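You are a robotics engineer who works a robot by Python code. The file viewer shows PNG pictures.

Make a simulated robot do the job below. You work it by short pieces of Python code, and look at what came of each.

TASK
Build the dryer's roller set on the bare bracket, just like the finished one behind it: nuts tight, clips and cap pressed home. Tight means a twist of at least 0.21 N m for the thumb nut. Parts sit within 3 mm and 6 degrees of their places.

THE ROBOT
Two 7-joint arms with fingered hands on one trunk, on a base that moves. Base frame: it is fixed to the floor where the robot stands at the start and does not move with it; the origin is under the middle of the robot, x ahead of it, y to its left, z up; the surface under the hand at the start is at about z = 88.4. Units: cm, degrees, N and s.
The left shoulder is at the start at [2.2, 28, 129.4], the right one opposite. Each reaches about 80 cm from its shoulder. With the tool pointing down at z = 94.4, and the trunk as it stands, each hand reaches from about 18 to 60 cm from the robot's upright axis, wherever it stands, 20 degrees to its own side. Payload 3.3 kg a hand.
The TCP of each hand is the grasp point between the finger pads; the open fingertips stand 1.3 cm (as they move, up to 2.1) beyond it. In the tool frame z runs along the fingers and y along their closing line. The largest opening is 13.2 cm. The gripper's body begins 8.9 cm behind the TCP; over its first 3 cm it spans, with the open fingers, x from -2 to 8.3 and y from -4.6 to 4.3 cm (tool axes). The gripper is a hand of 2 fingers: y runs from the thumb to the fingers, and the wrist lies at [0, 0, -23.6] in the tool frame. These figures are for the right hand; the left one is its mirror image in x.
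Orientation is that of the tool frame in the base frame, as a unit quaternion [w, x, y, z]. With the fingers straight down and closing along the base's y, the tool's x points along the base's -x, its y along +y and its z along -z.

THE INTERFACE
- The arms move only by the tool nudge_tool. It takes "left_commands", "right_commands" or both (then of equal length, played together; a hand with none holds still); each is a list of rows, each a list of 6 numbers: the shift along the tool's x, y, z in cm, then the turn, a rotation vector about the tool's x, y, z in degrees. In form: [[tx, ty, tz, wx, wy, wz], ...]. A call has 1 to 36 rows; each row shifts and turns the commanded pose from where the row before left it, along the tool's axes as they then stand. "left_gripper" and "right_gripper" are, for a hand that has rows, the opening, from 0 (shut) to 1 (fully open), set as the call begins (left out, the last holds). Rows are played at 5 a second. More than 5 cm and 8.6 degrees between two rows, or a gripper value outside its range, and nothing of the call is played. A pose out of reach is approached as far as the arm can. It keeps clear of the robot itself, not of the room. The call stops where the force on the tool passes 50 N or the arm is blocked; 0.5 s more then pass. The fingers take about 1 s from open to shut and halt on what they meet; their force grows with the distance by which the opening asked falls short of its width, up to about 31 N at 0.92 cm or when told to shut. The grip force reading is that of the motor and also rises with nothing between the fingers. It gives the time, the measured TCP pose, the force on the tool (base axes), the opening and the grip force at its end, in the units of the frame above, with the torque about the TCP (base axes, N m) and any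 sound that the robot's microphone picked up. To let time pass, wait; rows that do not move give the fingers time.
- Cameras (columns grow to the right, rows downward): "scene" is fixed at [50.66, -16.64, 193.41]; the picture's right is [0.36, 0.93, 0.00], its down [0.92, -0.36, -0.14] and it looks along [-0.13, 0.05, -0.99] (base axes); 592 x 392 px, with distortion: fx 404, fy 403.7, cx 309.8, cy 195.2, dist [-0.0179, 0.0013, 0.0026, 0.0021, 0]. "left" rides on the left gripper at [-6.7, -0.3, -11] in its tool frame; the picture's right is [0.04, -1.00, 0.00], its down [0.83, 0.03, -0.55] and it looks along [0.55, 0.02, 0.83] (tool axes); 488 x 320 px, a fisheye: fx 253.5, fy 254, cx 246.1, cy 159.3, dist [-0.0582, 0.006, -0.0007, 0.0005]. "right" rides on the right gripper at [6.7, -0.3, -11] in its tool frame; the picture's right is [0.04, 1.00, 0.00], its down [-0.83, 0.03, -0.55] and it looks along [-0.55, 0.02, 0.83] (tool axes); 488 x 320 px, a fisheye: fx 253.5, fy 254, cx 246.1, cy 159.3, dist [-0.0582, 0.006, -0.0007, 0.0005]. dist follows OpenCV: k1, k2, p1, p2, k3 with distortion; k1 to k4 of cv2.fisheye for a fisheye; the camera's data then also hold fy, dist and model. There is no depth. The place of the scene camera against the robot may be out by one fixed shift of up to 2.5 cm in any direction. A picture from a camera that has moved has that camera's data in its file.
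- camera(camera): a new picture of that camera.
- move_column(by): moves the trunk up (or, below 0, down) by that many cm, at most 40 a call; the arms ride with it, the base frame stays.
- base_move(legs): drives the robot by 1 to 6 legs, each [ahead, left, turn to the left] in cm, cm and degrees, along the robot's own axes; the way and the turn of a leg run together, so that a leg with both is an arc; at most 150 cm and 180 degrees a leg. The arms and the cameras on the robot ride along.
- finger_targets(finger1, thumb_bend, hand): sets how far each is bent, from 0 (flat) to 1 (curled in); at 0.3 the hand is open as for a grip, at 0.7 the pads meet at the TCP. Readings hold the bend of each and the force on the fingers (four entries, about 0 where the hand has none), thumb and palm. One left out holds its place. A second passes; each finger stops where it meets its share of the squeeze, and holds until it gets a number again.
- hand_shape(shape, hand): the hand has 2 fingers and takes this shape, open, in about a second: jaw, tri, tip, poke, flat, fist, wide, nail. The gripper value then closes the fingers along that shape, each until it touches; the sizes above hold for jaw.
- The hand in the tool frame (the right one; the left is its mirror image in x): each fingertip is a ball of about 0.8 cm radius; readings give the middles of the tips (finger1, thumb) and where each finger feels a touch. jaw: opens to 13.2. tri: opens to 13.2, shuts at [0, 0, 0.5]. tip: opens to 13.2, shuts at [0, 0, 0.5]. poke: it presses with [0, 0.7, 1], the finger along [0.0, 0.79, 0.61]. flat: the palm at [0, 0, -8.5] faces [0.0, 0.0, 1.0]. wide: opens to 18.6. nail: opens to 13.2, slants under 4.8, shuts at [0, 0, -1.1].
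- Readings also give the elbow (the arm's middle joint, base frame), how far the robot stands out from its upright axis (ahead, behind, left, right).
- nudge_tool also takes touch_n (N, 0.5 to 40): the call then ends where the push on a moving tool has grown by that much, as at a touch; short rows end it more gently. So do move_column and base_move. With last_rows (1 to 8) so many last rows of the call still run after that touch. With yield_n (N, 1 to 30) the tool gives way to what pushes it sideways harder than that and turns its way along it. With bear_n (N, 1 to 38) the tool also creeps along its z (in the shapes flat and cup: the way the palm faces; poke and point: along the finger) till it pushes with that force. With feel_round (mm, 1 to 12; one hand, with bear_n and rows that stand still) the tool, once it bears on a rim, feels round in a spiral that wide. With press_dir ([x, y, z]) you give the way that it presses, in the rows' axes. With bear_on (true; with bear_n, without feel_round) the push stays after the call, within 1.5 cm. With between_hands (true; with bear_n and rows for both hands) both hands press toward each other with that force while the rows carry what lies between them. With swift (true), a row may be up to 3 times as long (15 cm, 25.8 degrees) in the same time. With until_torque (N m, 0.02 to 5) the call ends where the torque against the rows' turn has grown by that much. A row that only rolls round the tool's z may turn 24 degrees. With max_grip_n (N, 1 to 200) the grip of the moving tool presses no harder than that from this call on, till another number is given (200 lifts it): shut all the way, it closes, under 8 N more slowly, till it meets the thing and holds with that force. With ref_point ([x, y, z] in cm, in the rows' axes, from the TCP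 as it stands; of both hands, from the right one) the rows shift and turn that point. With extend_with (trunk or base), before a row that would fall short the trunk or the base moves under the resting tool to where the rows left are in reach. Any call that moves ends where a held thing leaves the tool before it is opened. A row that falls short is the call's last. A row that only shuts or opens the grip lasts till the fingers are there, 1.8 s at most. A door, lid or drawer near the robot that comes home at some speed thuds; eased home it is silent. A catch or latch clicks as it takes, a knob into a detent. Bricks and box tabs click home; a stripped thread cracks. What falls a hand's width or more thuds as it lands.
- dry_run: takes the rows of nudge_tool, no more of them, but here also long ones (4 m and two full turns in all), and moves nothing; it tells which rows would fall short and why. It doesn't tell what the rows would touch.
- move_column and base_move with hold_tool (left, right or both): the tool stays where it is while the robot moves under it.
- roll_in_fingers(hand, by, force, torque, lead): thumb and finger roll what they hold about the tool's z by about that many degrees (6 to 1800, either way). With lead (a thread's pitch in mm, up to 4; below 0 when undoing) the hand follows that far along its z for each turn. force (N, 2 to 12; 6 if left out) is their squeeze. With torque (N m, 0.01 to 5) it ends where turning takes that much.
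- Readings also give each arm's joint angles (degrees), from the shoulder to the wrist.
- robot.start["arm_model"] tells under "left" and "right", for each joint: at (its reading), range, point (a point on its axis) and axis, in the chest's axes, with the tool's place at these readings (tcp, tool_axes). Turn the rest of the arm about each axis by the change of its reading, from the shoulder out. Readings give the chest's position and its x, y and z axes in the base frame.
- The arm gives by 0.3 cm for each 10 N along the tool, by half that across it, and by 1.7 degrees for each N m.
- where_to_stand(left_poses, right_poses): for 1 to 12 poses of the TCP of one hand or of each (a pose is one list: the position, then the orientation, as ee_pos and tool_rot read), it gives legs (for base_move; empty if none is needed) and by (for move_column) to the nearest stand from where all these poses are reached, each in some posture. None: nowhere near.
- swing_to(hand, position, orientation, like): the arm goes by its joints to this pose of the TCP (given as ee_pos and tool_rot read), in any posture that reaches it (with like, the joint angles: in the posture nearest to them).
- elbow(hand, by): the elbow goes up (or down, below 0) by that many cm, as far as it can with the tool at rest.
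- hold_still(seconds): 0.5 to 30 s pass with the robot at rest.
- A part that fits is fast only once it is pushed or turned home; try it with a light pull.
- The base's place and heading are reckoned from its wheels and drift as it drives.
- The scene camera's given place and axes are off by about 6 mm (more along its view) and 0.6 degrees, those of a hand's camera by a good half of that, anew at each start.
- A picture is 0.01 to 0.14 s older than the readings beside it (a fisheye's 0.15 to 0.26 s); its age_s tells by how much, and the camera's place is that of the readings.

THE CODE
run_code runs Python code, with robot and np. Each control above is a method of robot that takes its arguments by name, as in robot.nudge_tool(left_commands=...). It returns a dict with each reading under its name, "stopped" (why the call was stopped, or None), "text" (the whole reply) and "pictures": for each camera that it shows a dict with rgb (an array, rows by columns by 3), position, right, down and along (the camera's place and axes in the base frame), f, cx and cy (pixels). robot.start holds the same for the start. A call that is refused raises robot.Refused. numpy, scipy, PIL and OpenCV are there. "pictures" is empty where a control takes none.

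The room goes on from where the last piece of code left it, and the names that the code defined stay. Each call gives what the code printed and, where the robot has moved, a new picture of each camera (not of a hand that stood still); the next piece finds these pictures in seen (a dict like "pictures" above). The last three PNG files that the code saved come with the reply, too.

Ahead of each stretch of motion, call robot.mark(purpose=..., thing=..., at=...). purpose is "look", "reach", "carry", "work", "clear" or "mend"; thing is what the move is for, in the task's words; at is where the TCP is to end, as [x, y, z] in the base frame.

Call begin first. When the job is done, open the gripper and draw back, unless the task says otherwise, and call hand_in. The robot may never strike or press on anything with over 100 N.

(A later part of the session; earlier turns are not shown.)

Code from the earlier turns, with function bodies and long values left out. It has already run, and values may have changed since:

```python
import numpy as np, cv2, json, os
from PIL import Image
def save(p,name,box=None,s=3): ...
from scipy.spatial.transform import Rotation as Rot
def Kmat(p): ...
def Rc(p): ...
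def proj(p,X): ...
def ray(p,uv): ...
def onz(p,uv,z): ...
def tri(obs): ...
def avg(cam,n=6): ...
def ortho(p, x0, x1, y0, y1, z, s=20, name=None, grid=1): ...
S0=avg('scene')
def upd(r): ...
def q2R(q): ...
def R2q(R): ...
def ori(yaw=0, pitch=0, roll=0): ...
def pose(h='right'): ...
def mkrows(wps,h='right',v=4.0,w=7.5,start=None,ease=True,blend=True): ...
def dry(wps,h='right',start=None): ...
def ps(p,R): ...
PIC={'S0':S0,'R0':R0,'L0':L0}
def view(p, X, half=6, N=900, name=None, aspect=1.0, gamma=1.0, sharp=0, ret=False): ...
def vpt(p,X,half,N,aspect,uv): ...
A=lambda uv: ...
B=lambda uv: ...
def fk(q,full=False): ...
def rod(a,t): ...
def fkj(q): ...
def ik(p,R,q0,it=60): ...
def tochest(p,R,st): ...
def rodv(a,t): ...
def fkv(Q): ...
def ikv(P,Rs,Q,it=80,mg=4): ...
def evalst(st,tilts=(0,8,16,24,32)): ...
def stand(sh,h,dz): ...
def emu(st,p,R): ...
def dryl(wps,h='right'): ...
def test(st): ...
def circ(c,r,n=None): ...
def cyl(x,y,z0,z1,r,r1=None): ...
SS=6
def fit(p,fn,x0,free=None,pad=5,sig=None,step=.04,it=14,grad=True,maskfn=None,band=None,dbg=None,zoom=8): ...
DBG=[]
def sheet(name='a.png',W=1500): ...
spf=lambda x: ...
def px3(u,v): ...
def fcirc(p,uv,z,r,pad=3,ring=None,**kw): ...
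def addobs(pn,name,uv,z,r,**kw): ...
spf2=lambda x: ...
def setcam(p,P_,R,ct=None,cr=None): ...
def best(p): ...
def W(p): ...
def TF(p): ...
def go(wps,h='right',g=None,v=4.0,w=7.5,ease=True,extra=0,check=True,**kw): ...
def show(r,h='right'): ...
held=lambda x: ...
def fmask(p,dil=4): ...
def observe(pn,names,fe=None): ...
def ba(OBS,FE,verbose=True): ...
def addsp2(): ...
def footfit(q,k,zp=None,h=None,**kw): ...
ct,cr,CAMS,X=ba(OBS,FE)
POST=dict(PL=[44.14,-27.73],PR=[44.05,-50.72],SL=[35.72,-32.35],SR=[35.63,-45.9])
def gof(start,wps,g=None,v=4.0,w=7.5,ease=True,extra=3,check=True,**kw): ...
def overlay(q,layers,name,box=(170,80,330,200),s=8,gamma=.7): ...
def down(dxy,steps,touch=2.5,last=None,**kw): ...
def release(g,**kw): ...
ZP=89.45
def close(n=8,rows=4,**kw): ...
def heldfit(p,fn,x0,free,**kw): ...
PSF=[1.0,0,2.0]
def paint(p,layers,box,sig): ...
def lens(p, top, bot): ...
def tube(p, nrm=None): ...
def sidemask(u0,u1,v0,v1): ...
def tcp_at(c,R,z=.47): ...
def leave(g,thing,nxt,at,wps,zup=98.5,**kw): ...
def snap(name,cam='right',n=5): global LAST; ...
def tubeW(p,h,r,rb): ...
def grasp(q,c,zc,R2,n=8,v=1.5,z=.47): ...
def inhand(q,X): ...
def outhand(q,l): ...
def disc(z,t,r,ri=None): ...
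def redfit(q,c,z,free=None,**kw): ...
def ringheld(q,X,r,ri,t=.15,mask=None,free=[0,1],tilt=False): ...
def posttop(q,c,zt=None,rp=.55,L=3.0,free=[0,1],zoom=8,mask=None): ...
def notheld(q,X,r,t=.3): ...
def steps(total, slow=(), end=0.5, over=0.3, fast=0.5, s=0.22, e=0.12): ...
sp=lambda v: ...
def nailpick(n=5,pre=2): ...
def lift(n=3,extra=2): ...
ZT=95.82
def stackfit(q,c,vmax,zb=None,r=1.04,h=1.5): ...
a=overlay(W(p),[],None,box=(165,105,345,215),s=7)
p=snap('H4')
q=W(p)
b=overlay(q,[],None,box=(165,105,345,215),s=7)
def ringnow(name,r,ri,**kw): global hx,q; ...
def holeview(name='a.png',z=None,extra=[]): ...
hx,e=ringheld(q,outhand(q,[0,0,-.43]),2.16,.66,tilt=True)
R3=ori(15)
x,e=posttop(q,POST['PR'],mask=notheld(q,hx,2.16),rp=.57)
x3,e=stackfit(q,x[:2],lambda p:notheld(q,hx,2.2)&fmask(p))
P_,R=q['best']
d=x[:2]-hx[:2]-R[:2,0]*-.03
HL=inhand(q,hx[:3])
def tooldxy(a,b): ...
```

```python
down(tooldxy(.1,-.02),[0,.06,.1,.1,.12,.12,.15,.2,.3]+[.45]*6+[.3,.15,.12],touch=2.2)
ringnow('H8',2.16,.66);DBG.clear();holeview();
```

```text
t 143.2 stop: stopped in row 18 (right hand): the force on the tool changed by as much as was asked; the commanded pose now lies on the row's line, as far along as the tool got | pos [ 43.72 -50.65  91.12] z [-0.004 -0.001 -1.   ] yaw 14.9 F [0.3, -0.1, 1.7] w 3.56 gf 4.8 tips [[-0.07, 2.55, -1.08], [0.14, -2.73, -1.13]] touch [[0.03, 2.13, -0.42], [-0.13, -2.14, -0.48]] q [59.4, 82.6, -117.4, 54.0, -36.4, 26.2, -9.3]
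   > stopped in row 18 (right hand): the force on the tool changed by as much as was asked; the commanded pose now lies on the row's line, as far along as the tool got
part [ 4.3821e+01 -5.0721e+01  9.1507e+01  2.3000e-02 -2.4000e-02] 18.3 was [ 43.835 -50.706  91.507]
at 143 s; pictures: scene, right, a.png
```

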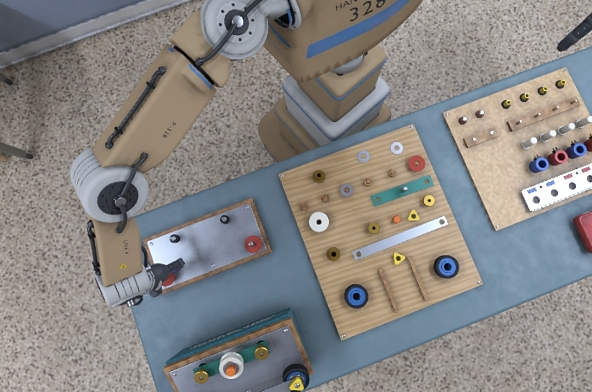

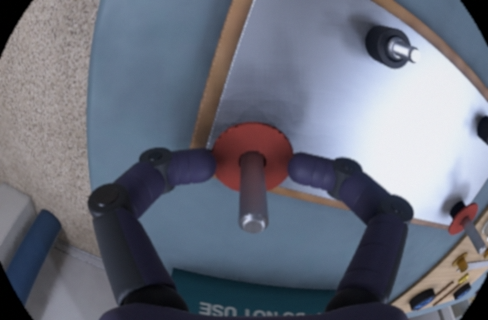

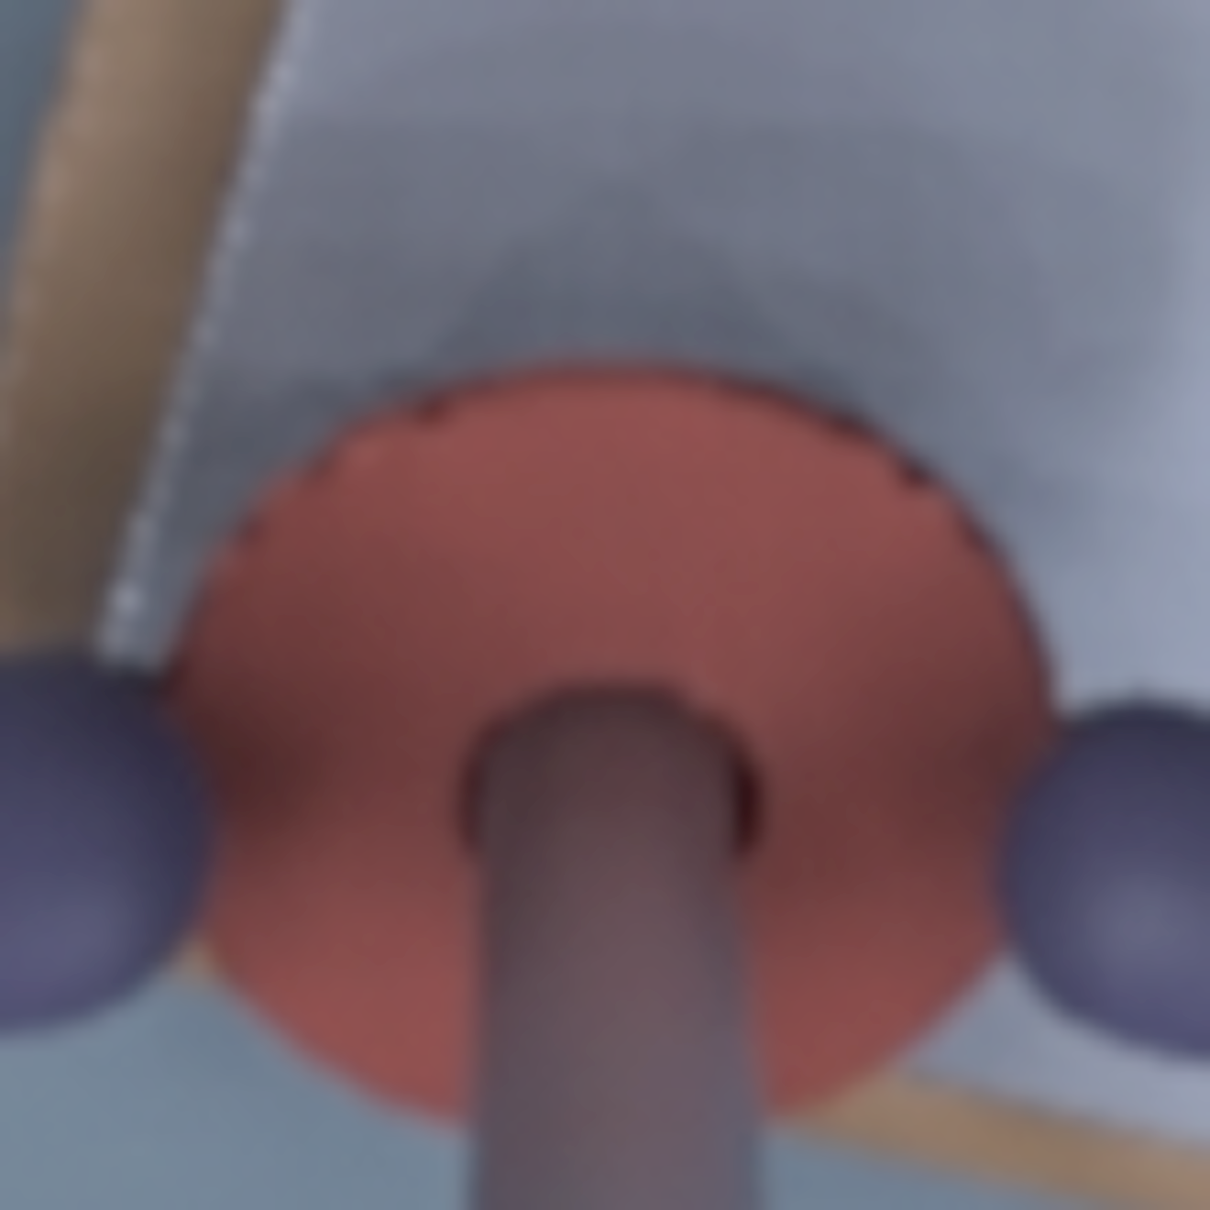

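```python
BP=['B1','B2','B3','B4','C1','C3','C4','C5','D3','D4','E3','E4','F4','F5','G1','G2','G4','G5','G6','G9','H5','H6','H8']
COR=dict(cNL=(33.8,-25.15,-1,1),cFL=(46.7,-25.15,1,1),cNR=(33.7,-53.15,-1,-1),cFR=(46.5,-53.2,1,-1))
def boxc(x,y,sx,sy,z0,z1,L=5): return np.array([[x-sx*a,y-sy*b,z] for z in(z0,z1) for a,b in[(0,0)]+[(t,0) for t in np.linspace(.5,L,6)]+[(0,t) for t in np.linspace(.5,L,6)]+[(L,L)]])
def visible(q,pts,m,frac=.95):
    uv=proj(q,pts);ii=np.round(uv).astype(int);ok=(ii[:,0]>2)&(ii[:,0]<485)&(ii[:,1]>2)&(ii[:,1]<317);ok[ok]=m[ii[ok,1],ii[ok,0]];return ok.mean()>=frac,uv
def region(q,pts):
    m=np.zeros((320,488),np.uint8);cv2.fillConvexPoly(m,cv2.convexHull(np.round(proj(q,pts)).astype(np.int32)),1);return m>0
def handmask(pn):
    p=PIC[pn];m=fmask(p).copy();t=TF(p)
    if pn[0] in'FGH' and pn not in('F5','G1','G2'): m&=~region(t,cyl(0,0,-1.3 if pn=='F4' else -.6,-.2,2.45))
    if pn[0] in'BCDE' and pn!='C1': m&=~region(t,cyl(0,0,0,1.8,1.4))
    return m
def cornerobs(pn,q,k,c):
    x,y,sx,sy=c;m=handmask(pn);reg=circ((x,y,ZP),1.7);ok,uv=visible(q,circ((x,y,ZP),1.2),m,.9)
    if not ok or np.linalg.norm(q['position']-[x,y,ZP])>30: return
    def fn(v):
        w=boxc(v[0]+sx*v[2],v[1]+sy*v[3],sx,sy,ZP-1.4,ZP-.2);pl=boxc(v[0],v[1],sx,sy,ZP-.2,ZP);return [w,w[14:],pl,pl[14:]]
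    mm=m&region(q,reg)&~region(q,circ((x-sx*1.,y-sy*1.,ZP),.62))
    X,e=fit(q,fn,[x,y,.8,.8],free=[0,1],pad=3,maskfn=lambda p:mm,it=15,zoom=2);cv2.putText(DBG[-1],pn+k,(1,10),0,.35,(255,255,255),1)
    return proj(q,[X[0],X[1],ZP])[0],X,e
OB2={}
for pn in BP:
    q_=W(PIC[pn])
    for k,c_ in COR.items():
        o=cornerobs(pn,q_,k,c_)
        if o is not None: OB2[(pn,k)]=(o[0],None,0,.5);print(pn,k,o[1][:2],o[2],end=' | ')
sheet('a.png')
```

```text
B1 cFL [ 46.604 -25.174] 11.7 | B2 cNL [ 33.82  -25.056] 10.0 | B3 cFL [ 46.724 -25.201] 10.6 | C3 cNR [ 33.553 -52.974] 9.8 | C4 cNR [ 33.578 -53.067] 9.5 | C5 cNR [ 33.415 -53.183] 25.3 | D3 cNL [ 33.787 -25.215] 17.0 | D3 cNR [ 33.754 -53.093] 15.3 | D4 cNR [ 33.618 -53.111] 25.0 | E3 cNL [ 33.852 -25.089] 17.7 | E4 cFL [ 46.092 -25.67 ] 38.0 | G1 cFL [ 46.615 -25.322] 10.7 | G2 cFL [ 46.548 -25.283] 11.6 | G4 cFL [ 46.572 -25.252] 10.6 | H5 cFR [ 46.392 -53.139] 9.6 |
at 143 s; pictures: a.png
```

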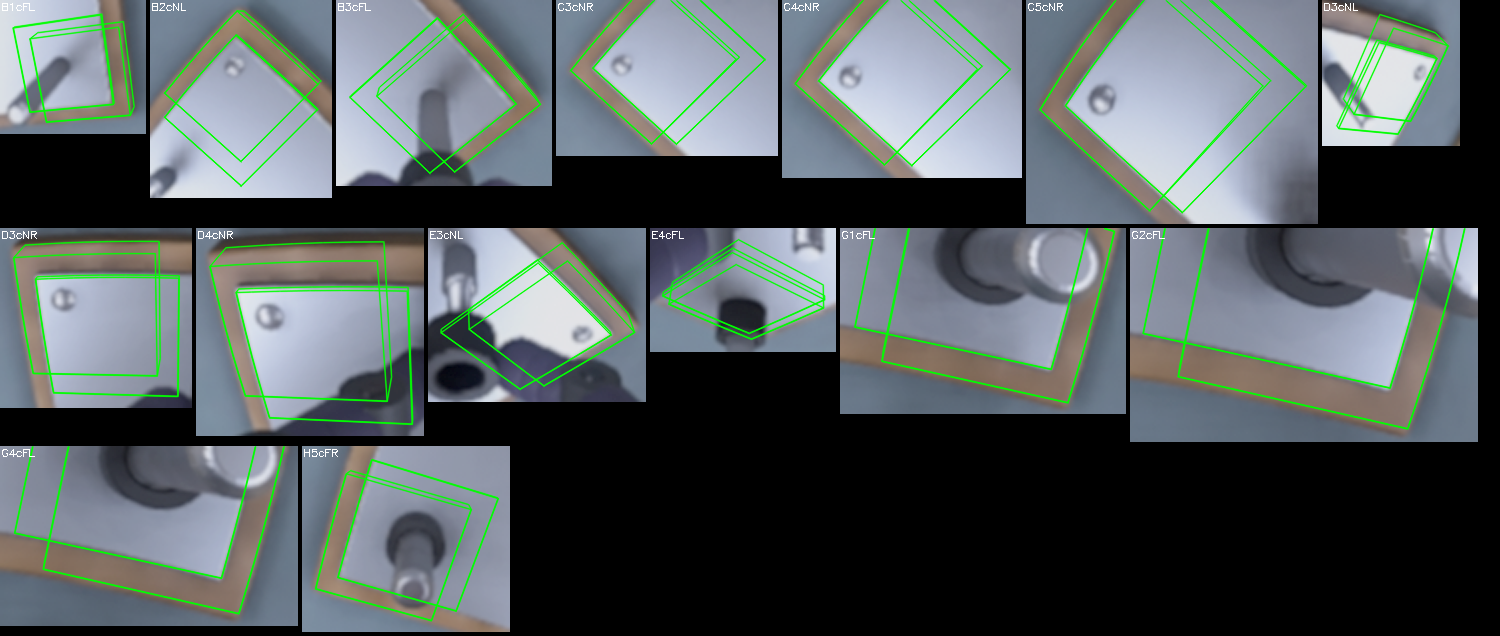

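```python
for pn in('H5','H6','H8'):
    q_=W(PIC[pn]);c=POST['PL']
    def fn(v):
        x,y=c[0]+v[0],c[1]
        return [cyl(x,y,v[1],v[1]+1.5,1.05),cyl(x,y,v[2]-.2,v[2],2.15),circ((x,y,v[2]),2.15),cyl(x,y,v[2],v[3]-.3,.57),cyl(x,y,v[3]-.3,v[3],.57,.36)]
    print(pn,fit(q_,fn,[0,89.5,91.3,95.9],pad=3,it=24,zoom=10,maskfn=lambda p:handmask(pn)))
for pn,k in(('E4','PL'),('D4','PL'),('D4','PR'),('H8','SR'),('H6','SR'),('F4','PR')):
    q_=W(PIC[pn]);c=POST[k]
    def fn(v):
        x,y=v[0],v[1]
        return [cyl(x,y,ZP,ZP+v[2],v[3]),circ((x,y,ZP+v[2]),v[3]),cyl(x,y,ZP+v[2],ZP+v[2]+(3 if k[0]=='P' else 1.3),.57)]
    print(pn,k,fit(q_,fn,[*c,1.5,1.05],pad=3,it=24,zoom=8,maskfn=lambda p:region(p,cyl(*c,ZP-.3,ZP+1.8,1.5))))
sheet('a.png')
```

```text
H5 (array([-8.3000e-02,  8.9250e+01,  9.1432e+01,  9.5975e+01]), 37.4)
H6 (array([1.2000e-02, 8.9399e+01, 9.1333e+01, 9.5937e+01]), 38.8)
H8 (array([-0.122, 89.617, 91.513, 96.066]), 32.5)
E4 PL (array([ 44.256, -27.595,   1.578,   1.031]), 17.4)
D4 PL (array([ 44.204, -27.721,   1.572,   0.997]), 24.0)
D4 PR (array([ 43.957, -50.767,   1.531,   1.034]), 12.9)
H8 SR (array([ 35.55 , -45.846,   1.658,   1.054]), 49.0)
H6 SR (array([ 35.606, -46.037,   1.71 ,   1.043]), 30.8)
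F4 PR (array([ 43.977, -50.37 ,   1.628,   0.938]), 34.7)
at 143 s; pictures: a.png
```

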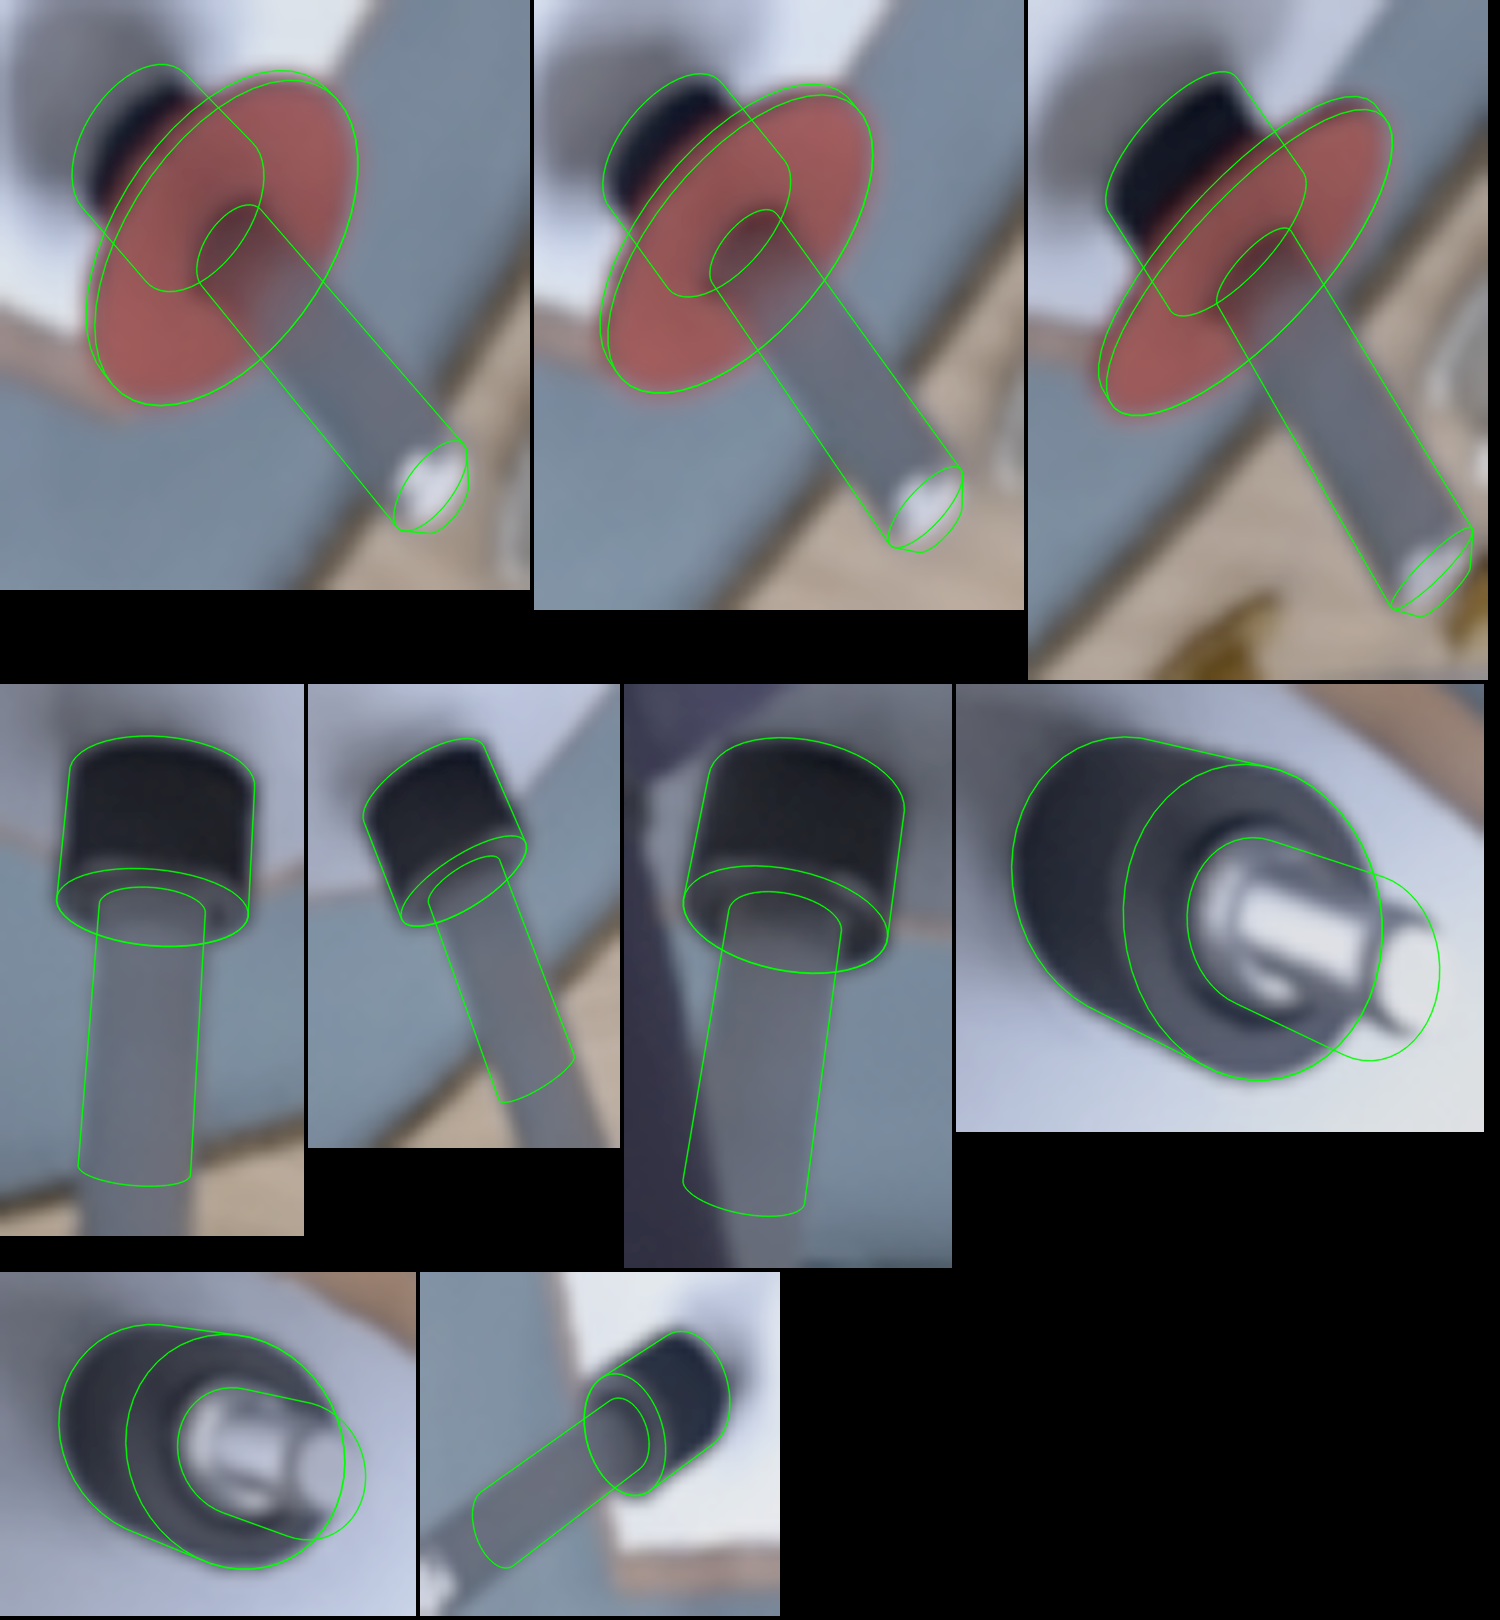

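```python
ZP=89.57;ZT=96.0;ZB=88.75;POST['PL']=[44.18,-27.7];POST['PR']=[43.88,-50.68]
def rz(a): a=np.radians(a);return np.array([[np.cos(a),-np.sin(a),0],[np.sin(a),np.cos(a),0],[0,0,1]])
def strips(c,Rb,Lh,Wh,t,n=8):
    # a long bar as short convex pieces (straight edges curve in a fisheye); its long axis is local y
    ys=np.linspace(-Lh,Lh,n+1);side=[];top=[]
    for i in range(n):
        a,b=ys[i]-(.02 if i else 0),ys[i+1];T_=np.array([[sx*Wh,yy,0] for sx in(-1,1) for yy in(a,b)])
        side.append(np.vstack([T_,T_-[0,0,t]])@Rb.T+c);top.append(T_@Rb.T+c)
    return side,top
def barlayers(q,c,Rb,Lh,Wh,t,hy,hr,post=None,n=8):
    side,top=strips(c,Rb,Lh,Wh,t,n);L=[(s,1) for s in side]+[(s,2) for s in top];nz=Rb[:,2]
    for j,s in enumerate((-1,1)):
        h=c+Rb[:,1]*hy*s;ct=circ(h,hr,nz);L.append((ct,3));l=lens(q,ct,circ(h-nz*t,hr,nz));L.append((l if len(l)>2 else ct[:3]*.001+h*.999,4+j))
    if post: L.append((np.vstack([circ(c,post[0],nz),circ(c+nz*(post[1]-.3),post[0],nz)]),6));L.append((np.vstack([circ(c+nz*(post[1]-.3),post[0],nz),circ(c+nz*post[1],.36,nz)]),7))
    return L
# paint only the labels in use
def paint(p,layers,box,sig):
    u0,v0,u1,v1=box;H,W_=v1-v0,u1-u0;ss=SS if H*W_<12000 else 4;lab=np.zeros((H*ss,W_*ss),np.uint8);top=0
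    for i,L in enumerate(layers):
        idx=i+1
        if isinstance(L,tuple): L,idx=L
        top=max(top,idx)
        if len(L)<3: continue
        uv=(proj(p,L)-[u0,v0]+.5)*ss-.5
        hull=cv2.convexHull(np.round(uv*16).astype(np.int32));cv2.fillConvexPoly(lab,hull,int(idx),8,4)
    out=[]
    for i in range(top+1):
        a=cv2.resize((lab==i).astype('f4'),(W_,H),interpolation=cv2.INTER_AREA)
        if sig==1.0:
            a=cv2.GaussianBlur(a,(0,0),PSF[0]);a=a+PSF[1]*(a-cv2.GaussianBlur(a,(0,0),PSF[2]))
        else: a=cv2.GaussianBlur(a,(0,0),sig)
        out.append(a)
    return np.array(out)
import inspect
def fit(p,fn,x0,free=None,pad=5,sig=None,step=.04,it=14,grad=True,maskfn=None,zoom=8):
    x=np.array(x0,float);free=list(range(len(x))) if free is None else free
    if sig is None: sig=1.0 if p['model']=='fisheye' else .6
    step=np.broadcast_to(step,x.shape)
    for k in range(it):
        if k in(0,it//3,2*it//3):
            Ls=fn(x);uv=np.vstack([proj(p,L[0] if isinstance(L,tuple) else L) for L in Ls]);Hh,Ww=p['rgb'].shape[:2]
            box=(max(0,int(uv[:,0].min())-pad-3),max(0,int(uv[:,1].min())-pad-3),min(Ww,int(uv[:,0].max())+pad+4),min(Hh,int(uv[:,1].max())+pad+4))
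            I=p['rgb'][box[1]:box[3],box[0]:box[2]].astype(float);H,W_=I.shape[:2]
            a=paint(p,Ls,box,.3);K=cv2.getStructuringElement(cv2.MORPH_ELLIPSE,(2*pad+1,)*2);lab=a.argmax(0).astype(np.uint8)
            m=cv2.dilate(lab,K)!=cv2.erode(lab,K) if H*W_>9000 else cv2.dilate((lab>0).astype(np.uint8),K)>0
            if maskfn is not None: m&=maskfn(p)[box[1]:box[3],box[0]:box[2]]
            vv,uu=np.mgrid[:H,:W_];uu=(uu[m]-W_/2)/W_;vv=(vv[m]-H/2)/H;Y=I[m];w=np.ones(len(Y))
        def des(x):
            a=paint(p,fn(x),box,sig)[:,m].T
            return np.hstack([a,a*uu[:,None],a*vv[:,None]]) if grad else a
        D=des(x);nl=D.shape[1]//3 if grad else D.shape[1];reg=np.r_[np.full(nl,1e-3),np.full(D.shape[1]-nl,.3)]
        Hs=D.T@(D*w[:,None])+np.diag(reg);Cc=np.linalg.solve(Hs,D.T@(Y*w[:,None]));res=Y-D@Cc
        e=np.linalg.norm(res,axis=1);w=1/(1+(e/max(14,2.5*np.median(e)))**2)
        if not free: break
        J=[]
        for j in free:
            d=np.zeros(len(x));d[j]=step[j];g=(des(x+d)-des(x-d))@Cc/(2*step[j])
            g=g-D@np.linalg.solve(Hs,D.T@(g*w[:,None]));J.append((g*np.sqrt(w)[:,None]).ravel())
        J=np.array(J).T;dx=np.linalg.solve(J.T@J*(1+.02*np.eye(len(free)))+1e-6*np.eye(len(free)),J.T@(res*np.sqrt(w)[:,None]).ravel())
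        x[free]+=np.clip(dx,-6*step[free],6*step[free])
    im=cv2.resize(I.astype(np.uint8),None,fx=zoom,fy=zoom,interpolation=cv2.INTER_CUBIC);im=((im/255.)**.7*255).astype(np.uint8)
    for L in fn(x):
        uv=(proj(p,L[0] if isinstance(L,tuple) else L)-box[:2]+.5)*zoom-.5
        cv2.polylines(im,[cv2.convexHull(np.round(uv*16).astype(np.int32))],True,(0,255,0),1,cv2.LINE_AA,4)
    DBG.append(im)
    return np.round(x,3),round(float(np.sqrt(np.mean(e**2))),1)
np.set_printoptions(suppress=True)
for pn in('A2b','F2','H1'):
    q_=CAMS[pn] if pn in CAMS else W(PIC[pn])
    fn=lambda v:barlayers(q_,np.array([v[0],v[1],ZB+v[5]]),rz(v[2]),v[3],v[4],v[5],v[6],v[7],(.55,v[8]))
    print(pn,fit(q_,fn,[46.2,4.5,-.8,8.3,1.5,.35,6.8,.68,3.8],pad=3,it=24,step=[.04,.04,.3,.04,.04,.04,.04,.03,.06],zoom=4,maskfn=fmask))
sheet('a.png')
```

```text
A2b (array([46.128,  4.5  , -1.49 ,  8.299,  1.482,  0.293,  6.803,  0.655,
        3.565]), 15.9)
F2 (array([44.897,  4.625, -7.544,  7.178,  1.023,  2.442,  5.869,  1.618,
        2.243]), 22.7)
H1 (array([45.05 ,  4.206, -6.342,  8.754,  1.141,  2.114,  6.874,  1.288,
        3.155]), 29.7)
at 143 s; pictures: none, as the robot has not moved
```

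```python
print(os.getcwd(),os.listdir('.'))
ims=[]
for pn in('F2','H1'):
    q_=W(PIC[pn]);L=barlayers(q_,np.array([46.128,4.5,ZB+.3]),rz(-1.49),8.3,1.48,.3,6.8,.655,(.55,3.57))
    ims.append(overlay(q_,[l[0] for l in L],None,box=(80,80,360,310),s=2.6))
Image.fromarray(np.hstack(ims)).save('c.png')
```

```text
/workdir/runs/start0 ['now.json', '.link', '.new', 'a.png', '.mark', 'c.png', '.shown', 'printed.txt', 'pics', 'b.png']
at 143 s; pictures: c.png
```

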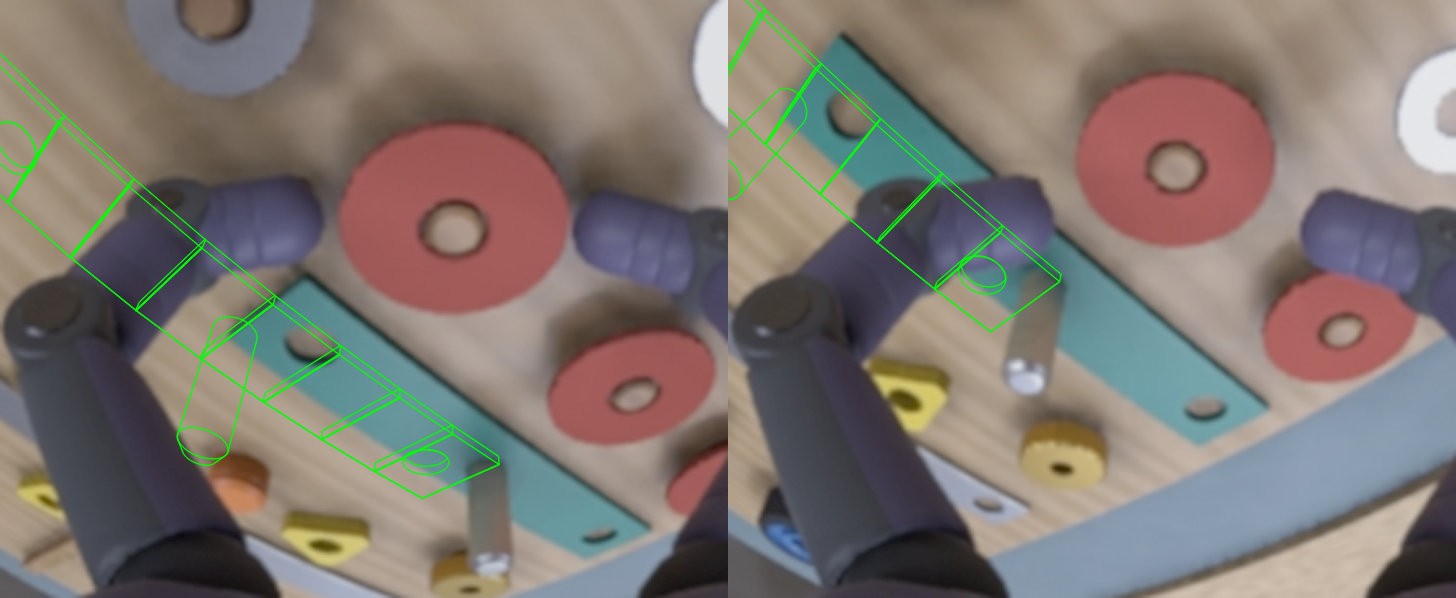

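```python
S2=snap('S2','scene',8)
a=ortho(S0,26,76,-20,24,89,15,None,5);b=ortho(S2,26,76,-20,24,89,15,None,5);Image.fromarray(np.hstack([a,b])).save('b.png')
for pn in('F2','H1','H4'):
    q_=W(PIC[pn]);c0=onz(q_,proj(q_,[46.2,12.5,89.05])[0],89.05)[0]
    fn=lambda v:barlayers(q_,np.array([v[0],v[1],ZB+v[5]]),rz(v[2]),v[3],v[4],v[5],v[6],v[7],(.55,v[8]))
    print(pn,fit(q_,fn,[46.1,12.6,-1.5,8.3,1.48,.3,6.8,.66,3.57],free=[0,1,2,8],pad=4,it=24,step=[.04,.04,.3,.04,.04,.04,.04,.03,.06],zoom=3,maskfn=lambda p:handmask(pn)))
sheet('a.png')
```

```text
F2 (array([45.195, 12.662, -1.699,  8.3  ,  1.48 ,  0.3  ,  6.8  ,  0.66 ,
        4.081]), 33.4)
H1 (array([45.254, 12.702, -1.811,  8.3  ,  1.48 ,  0.3  ,  6.8  ,  0.66 ,
        4.691]), 29.2)
H4 (array([45.32 , 12.848, -1.812,  8.3  ,  1.48 ,  0.3  ,  6.8  ,  0.66 ,
        4.999]), 27.1)
at 143 s; pictures: b.png, a.png
```

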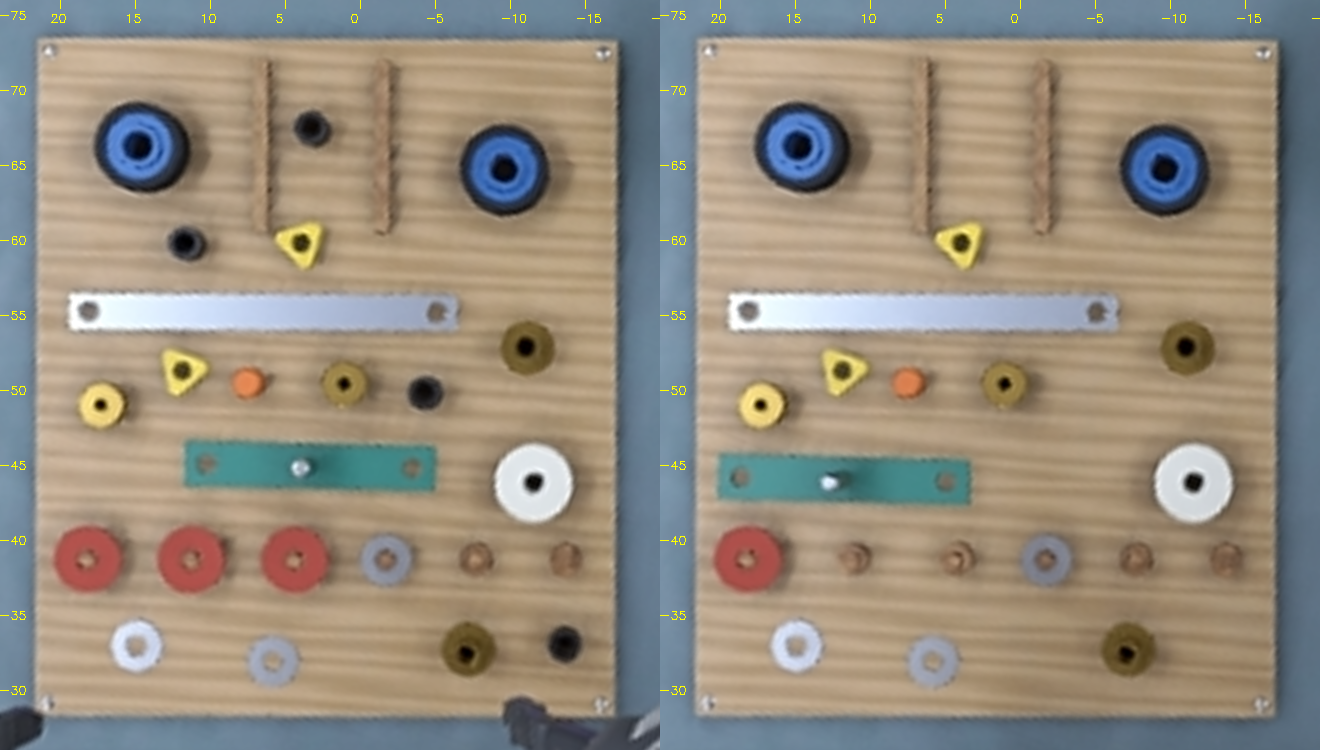

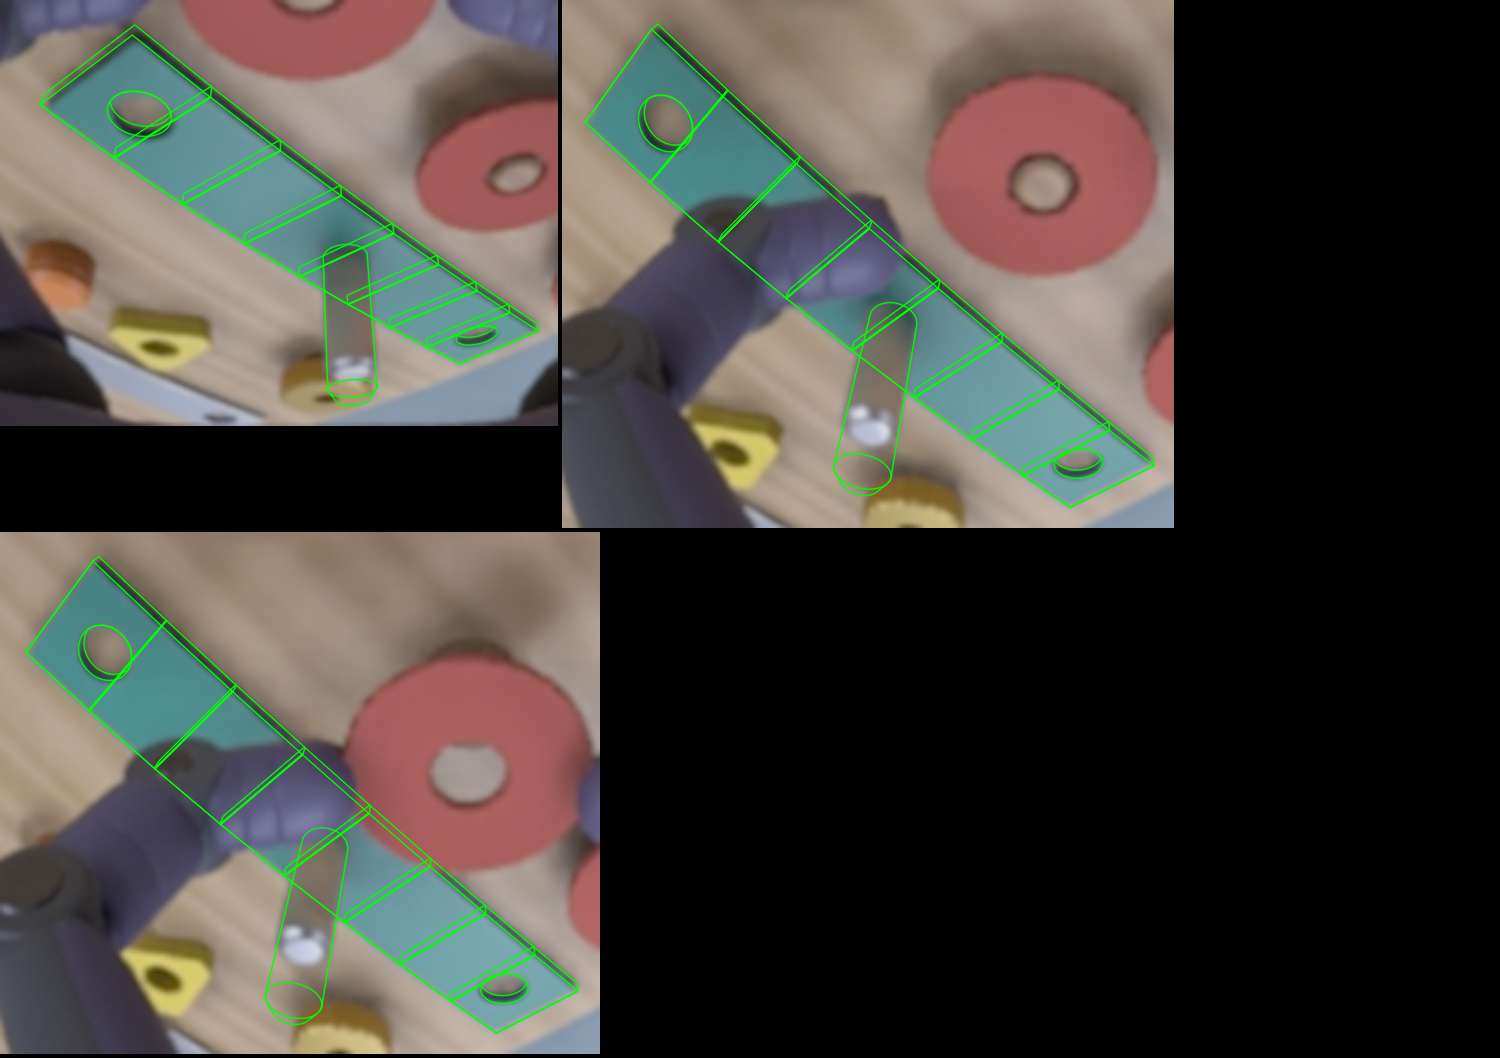

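```python
LAST='H8';R2=ori(-1.8);c=[45.25,12.7]
leave(4.8/13.2,'red washer','green idler arm',[*c,90.25],[([47,-38,99],ori(10)),([47,-15,99],R2),([c[0],c[1]-2.5,96.5],R2),([c[0]-.1,c[1]-.3,93.6],R2)],zup=97.5)
p=snap('I1');q=W(p)
def greenfit(q,x0,free,zoom=3,mask=None,it=21):
    def fn(v):
        Rb=Rot.from_euler('xy',[v[4],v[5]],degrees=True).as_matrix();return barlayers(q,np.array(v[:3]),rz(v[3])@Rb,8.3,1.48,.3,6.8,.66,(.55,3.57))
    return fit(q,fn,x0,free=free,pad=4,it=it,step=[.04,.04,.04,.3,.3,.6],zoom=zoom,maskfn=(lambda p:fmask(p)) if mask is None else (lambda p:mask))
gx,e=greenfit(q,[*c,89.05,-1.8,0,0],[0,1,3]);print(gx,e,q['best'][0]);sheet('a.png')
```

```text
t 144.3 stop: None | pos [ 43.73 -50.65  91.08] z [-0.004 -0.001 -1.   ] yaw 14.9 F [-0.26, -0.04, 0.76] w 4.86 gf 0.1 tips [[-0.02, 3.14, -1.09], [-0.08, -3.32, -1.13]] touch None q [59.3, 82.6, -117.4, 54.1, -36.4, 26.1, -9.2]
t 149.4 stop: None | pos [45.46 12.4  93.44] z [ 0.004  0.002 -1.   ] yaw -1.9 F [-0.08, 0.16, -0.08] w 4.86 gf 0.1 tips [[-0.02, 3.14, -1.09], [-0.08, -3.32, -1.13]] touch None q [78.8, 9.9, -107.4, 79.8, -68.9, -7.9, 92.0]
[45.443 12.594 89.05  -1.595  0.     0.   ] 19.9 [45.3930809  12.39636307 93.50082827]
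at 149 s; pictures: scene, right, a.png
```

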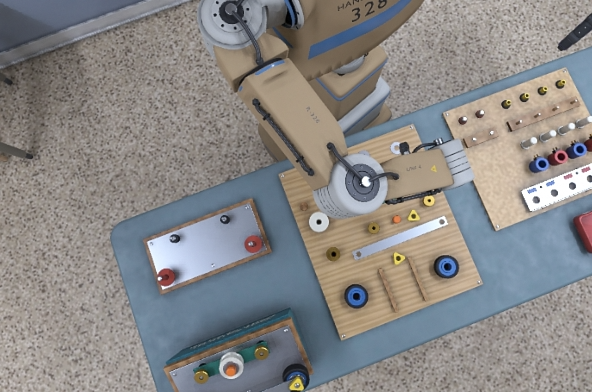

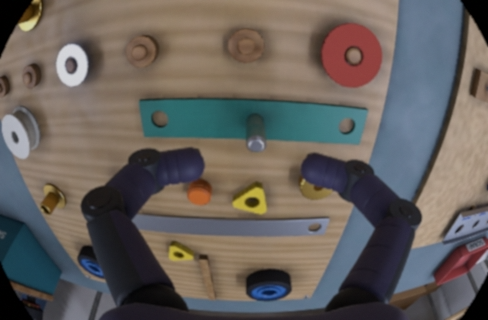

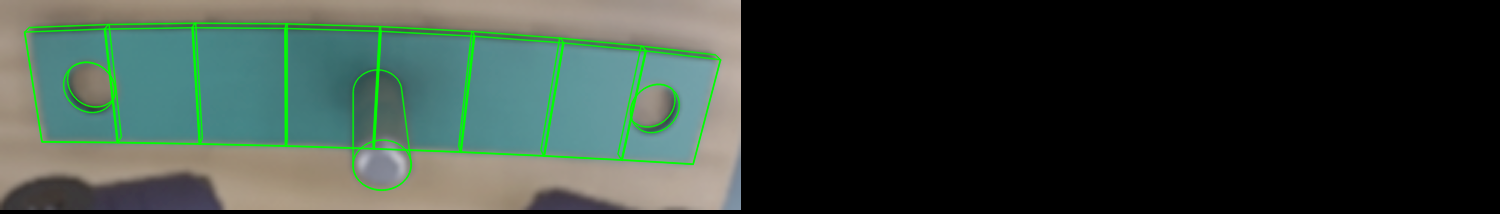

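```python
P_,R=q['best']
gof((P_,R),[([gx[0],gx[1],90.25],R)],v=1.2,extra=1,g=2.4/13.2)
close(12,rows=3)
p=snap('I2');q=W(p);gx,e=greenfit(q,gx,[0,1,3]);print(gx,e);HL=inhand(q,gx[:3]);print(HL)
robot.mark(purpose='carry',thing='green idler arm',at=[35.55,-39.1,92.6])
P_,R=q['best'];gof((P_,R),[(P_+[0,0,4],R)],v=1.5,extra=2)
p=snap('I3');q=W(p);gx,e=greenfit(q,[*outhand(q,HL),gx[3],0,0],[0,1,2,3,4,5]);print(gx,e,inhand(q,gx[:3]));sheet('a.png')
```

```text
t 150.7 stop: None | pos [45.26 12.42 90.43] z [ 0.004 -0.    -1.   ] yaw -1.9 F [-0.2, 0.1, -0.1] w 2.35 gf 0.0 tips [[-0.01, 1.74, -1.16], [-0.01, -2.12, -1.22]] touch None q [74.9, 8.1, -109.3, 73.8, -65.2, -8.9, 88.2]
t 152.7 stop: None | pos [45.27 12.41 90.42] z [ 0.004  0.002 -1.   ] yaw -1.9 F [0.14, 0.06, -0.05] w 0.97 gf 11.8 tips [[-0.07, 1.32, -1.27], [0.0, -1.03, -1.15]] touch [[0.04, 0.85, -1.07], [0.12, -0.43, -1.15]] q [74.9, 8.1, -109.3, 73.9, -65.2, -8.9, 88.2]
[45.34  12.668 89.05  -1.667  0.     0.   ] 13.4
[0.01300155 0.17117299 1.31436436]
t 154.0 stop: None | pos [45.34 12.58 94.31] z [ 0.004  0.002 -1.   ] yaw -1.9 F [-0.08, 0.01, -1.99] w 0.94 gf 12.0 tips [[-0.07, 1.32, -1.27], [0.0, -1.03, -1.15]] touch [[0.07, 0.75, -1.12], [0.11, -0.42, -1.17]] q [79.2, 10.1, -105.9, 80.6, -70.6, -8.0, 92.4]
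[45.358 12.695 92.945 -1.269  0.085 -0.373] 27.7 [-0.00825523  0.1398954   1.37299614]
at 154 s; pictures: scene, right, a.png
```

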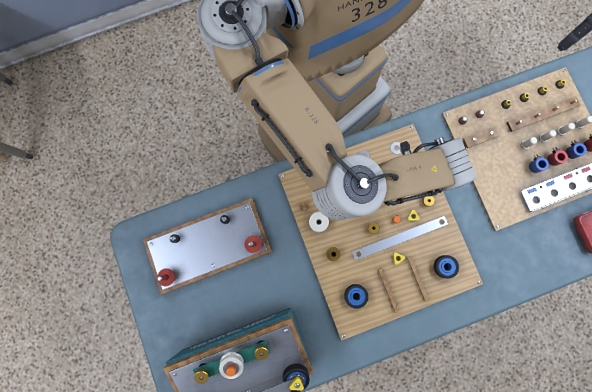

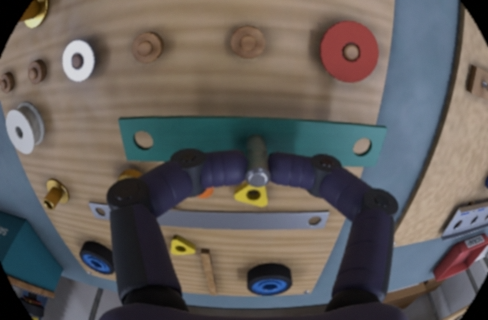

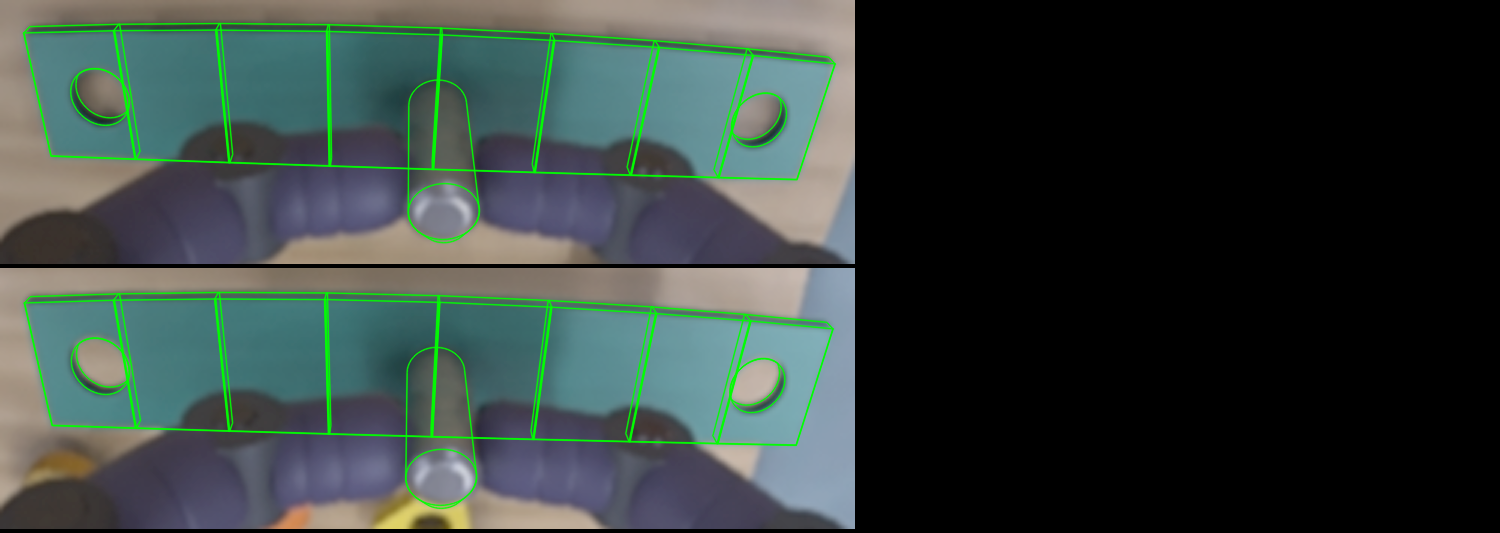

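```python
P_,R=q['best'];HL=inhand(q,gx[:3]);R3=rz(-.5-gx[3])@R;cen=(np.array(POST['SL'])+POST['SR'])/2
gof((P_,R),[([43,3,97],R),([39,-15,98.3],R3),(np.r_[cen,96.8]-R3@HL+[0,.3,0],R3)])
p=snap('I4');q=W(p);gx,e=greenfit(q,[*outhand(q,HL),-.5,0,0],[0,1,2,3,4,5]);print(gx,e,inhand(q,gx[:3]))
def notbar(q,gx,Lh=8.3,Wh=1.48):
    s,t=strips(np.array(gx[:3]),rz(gx[3]),Lh+.1,Wh+.12,.35);m=np.ones((320,488),bool)
    for a in s: m&=~region(q,a)
    return m
def studfit(q,c,m):
    def fn(v): return [cyl(v[0],v[1],ZP,ZP+1.6,1.05),circ((v[0],v[1],ZP+1.6),1.05),cyl(v[2],v[3],ZP+1.6,ZP+1.8,.57),cyl(v[2],v[3],ZP+1.8,ZP+3.1,.38),circ((v[2],v[3],ZP+3.1),.33)]
    return fit(q,fn,[*c,*c],pad=3,it=21,maskfn=lambda p:m,step=.03)
m=notbar(q,gx)&fmask(p);SS_={}
for k in('SL','SR'): SS_[k],e=studfit(q,POST[k],m);print(k,SS_[k],e)
print('holes',[np.round(gx[:3]+rz(gx[3])@[0,s*6.8,0],3) for s in(1,-1)]);sheet('a.png')
```

```text
t 158.5 stop: None | pos [ 35.47 -38.92  98.25] z [ 0.  0. -1.] yaw -0.9 F [0.21, -0.45, -1.93] w 0.81 gf 11.7 tips [[0.02, 1.27, -1.09], [0.0, -1.03, -1.15]] touch [[0.03, 0.87, -1.17], [-0.04, -0.32, -1.08]] q [82.6, 111.8, -110.4, 110.6, -63.2, -6.8, 17.5]
[ 35.611 -38.797  96.823   1.471  -1.098  -0.477] 56.6 [-0.02605145  0.12397365  1.45974745]
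SL [ 35.683 -32.136  35.715 -32.035] 18.3
SR [ 35.565 -45.633  35.644 -45.805] 22.3
holes [array([ 35.436, -31.999,  96.823]), array([ 35.786, -45.595,  96.823])]
at 159 s; pictures: scene, right, a.png
```

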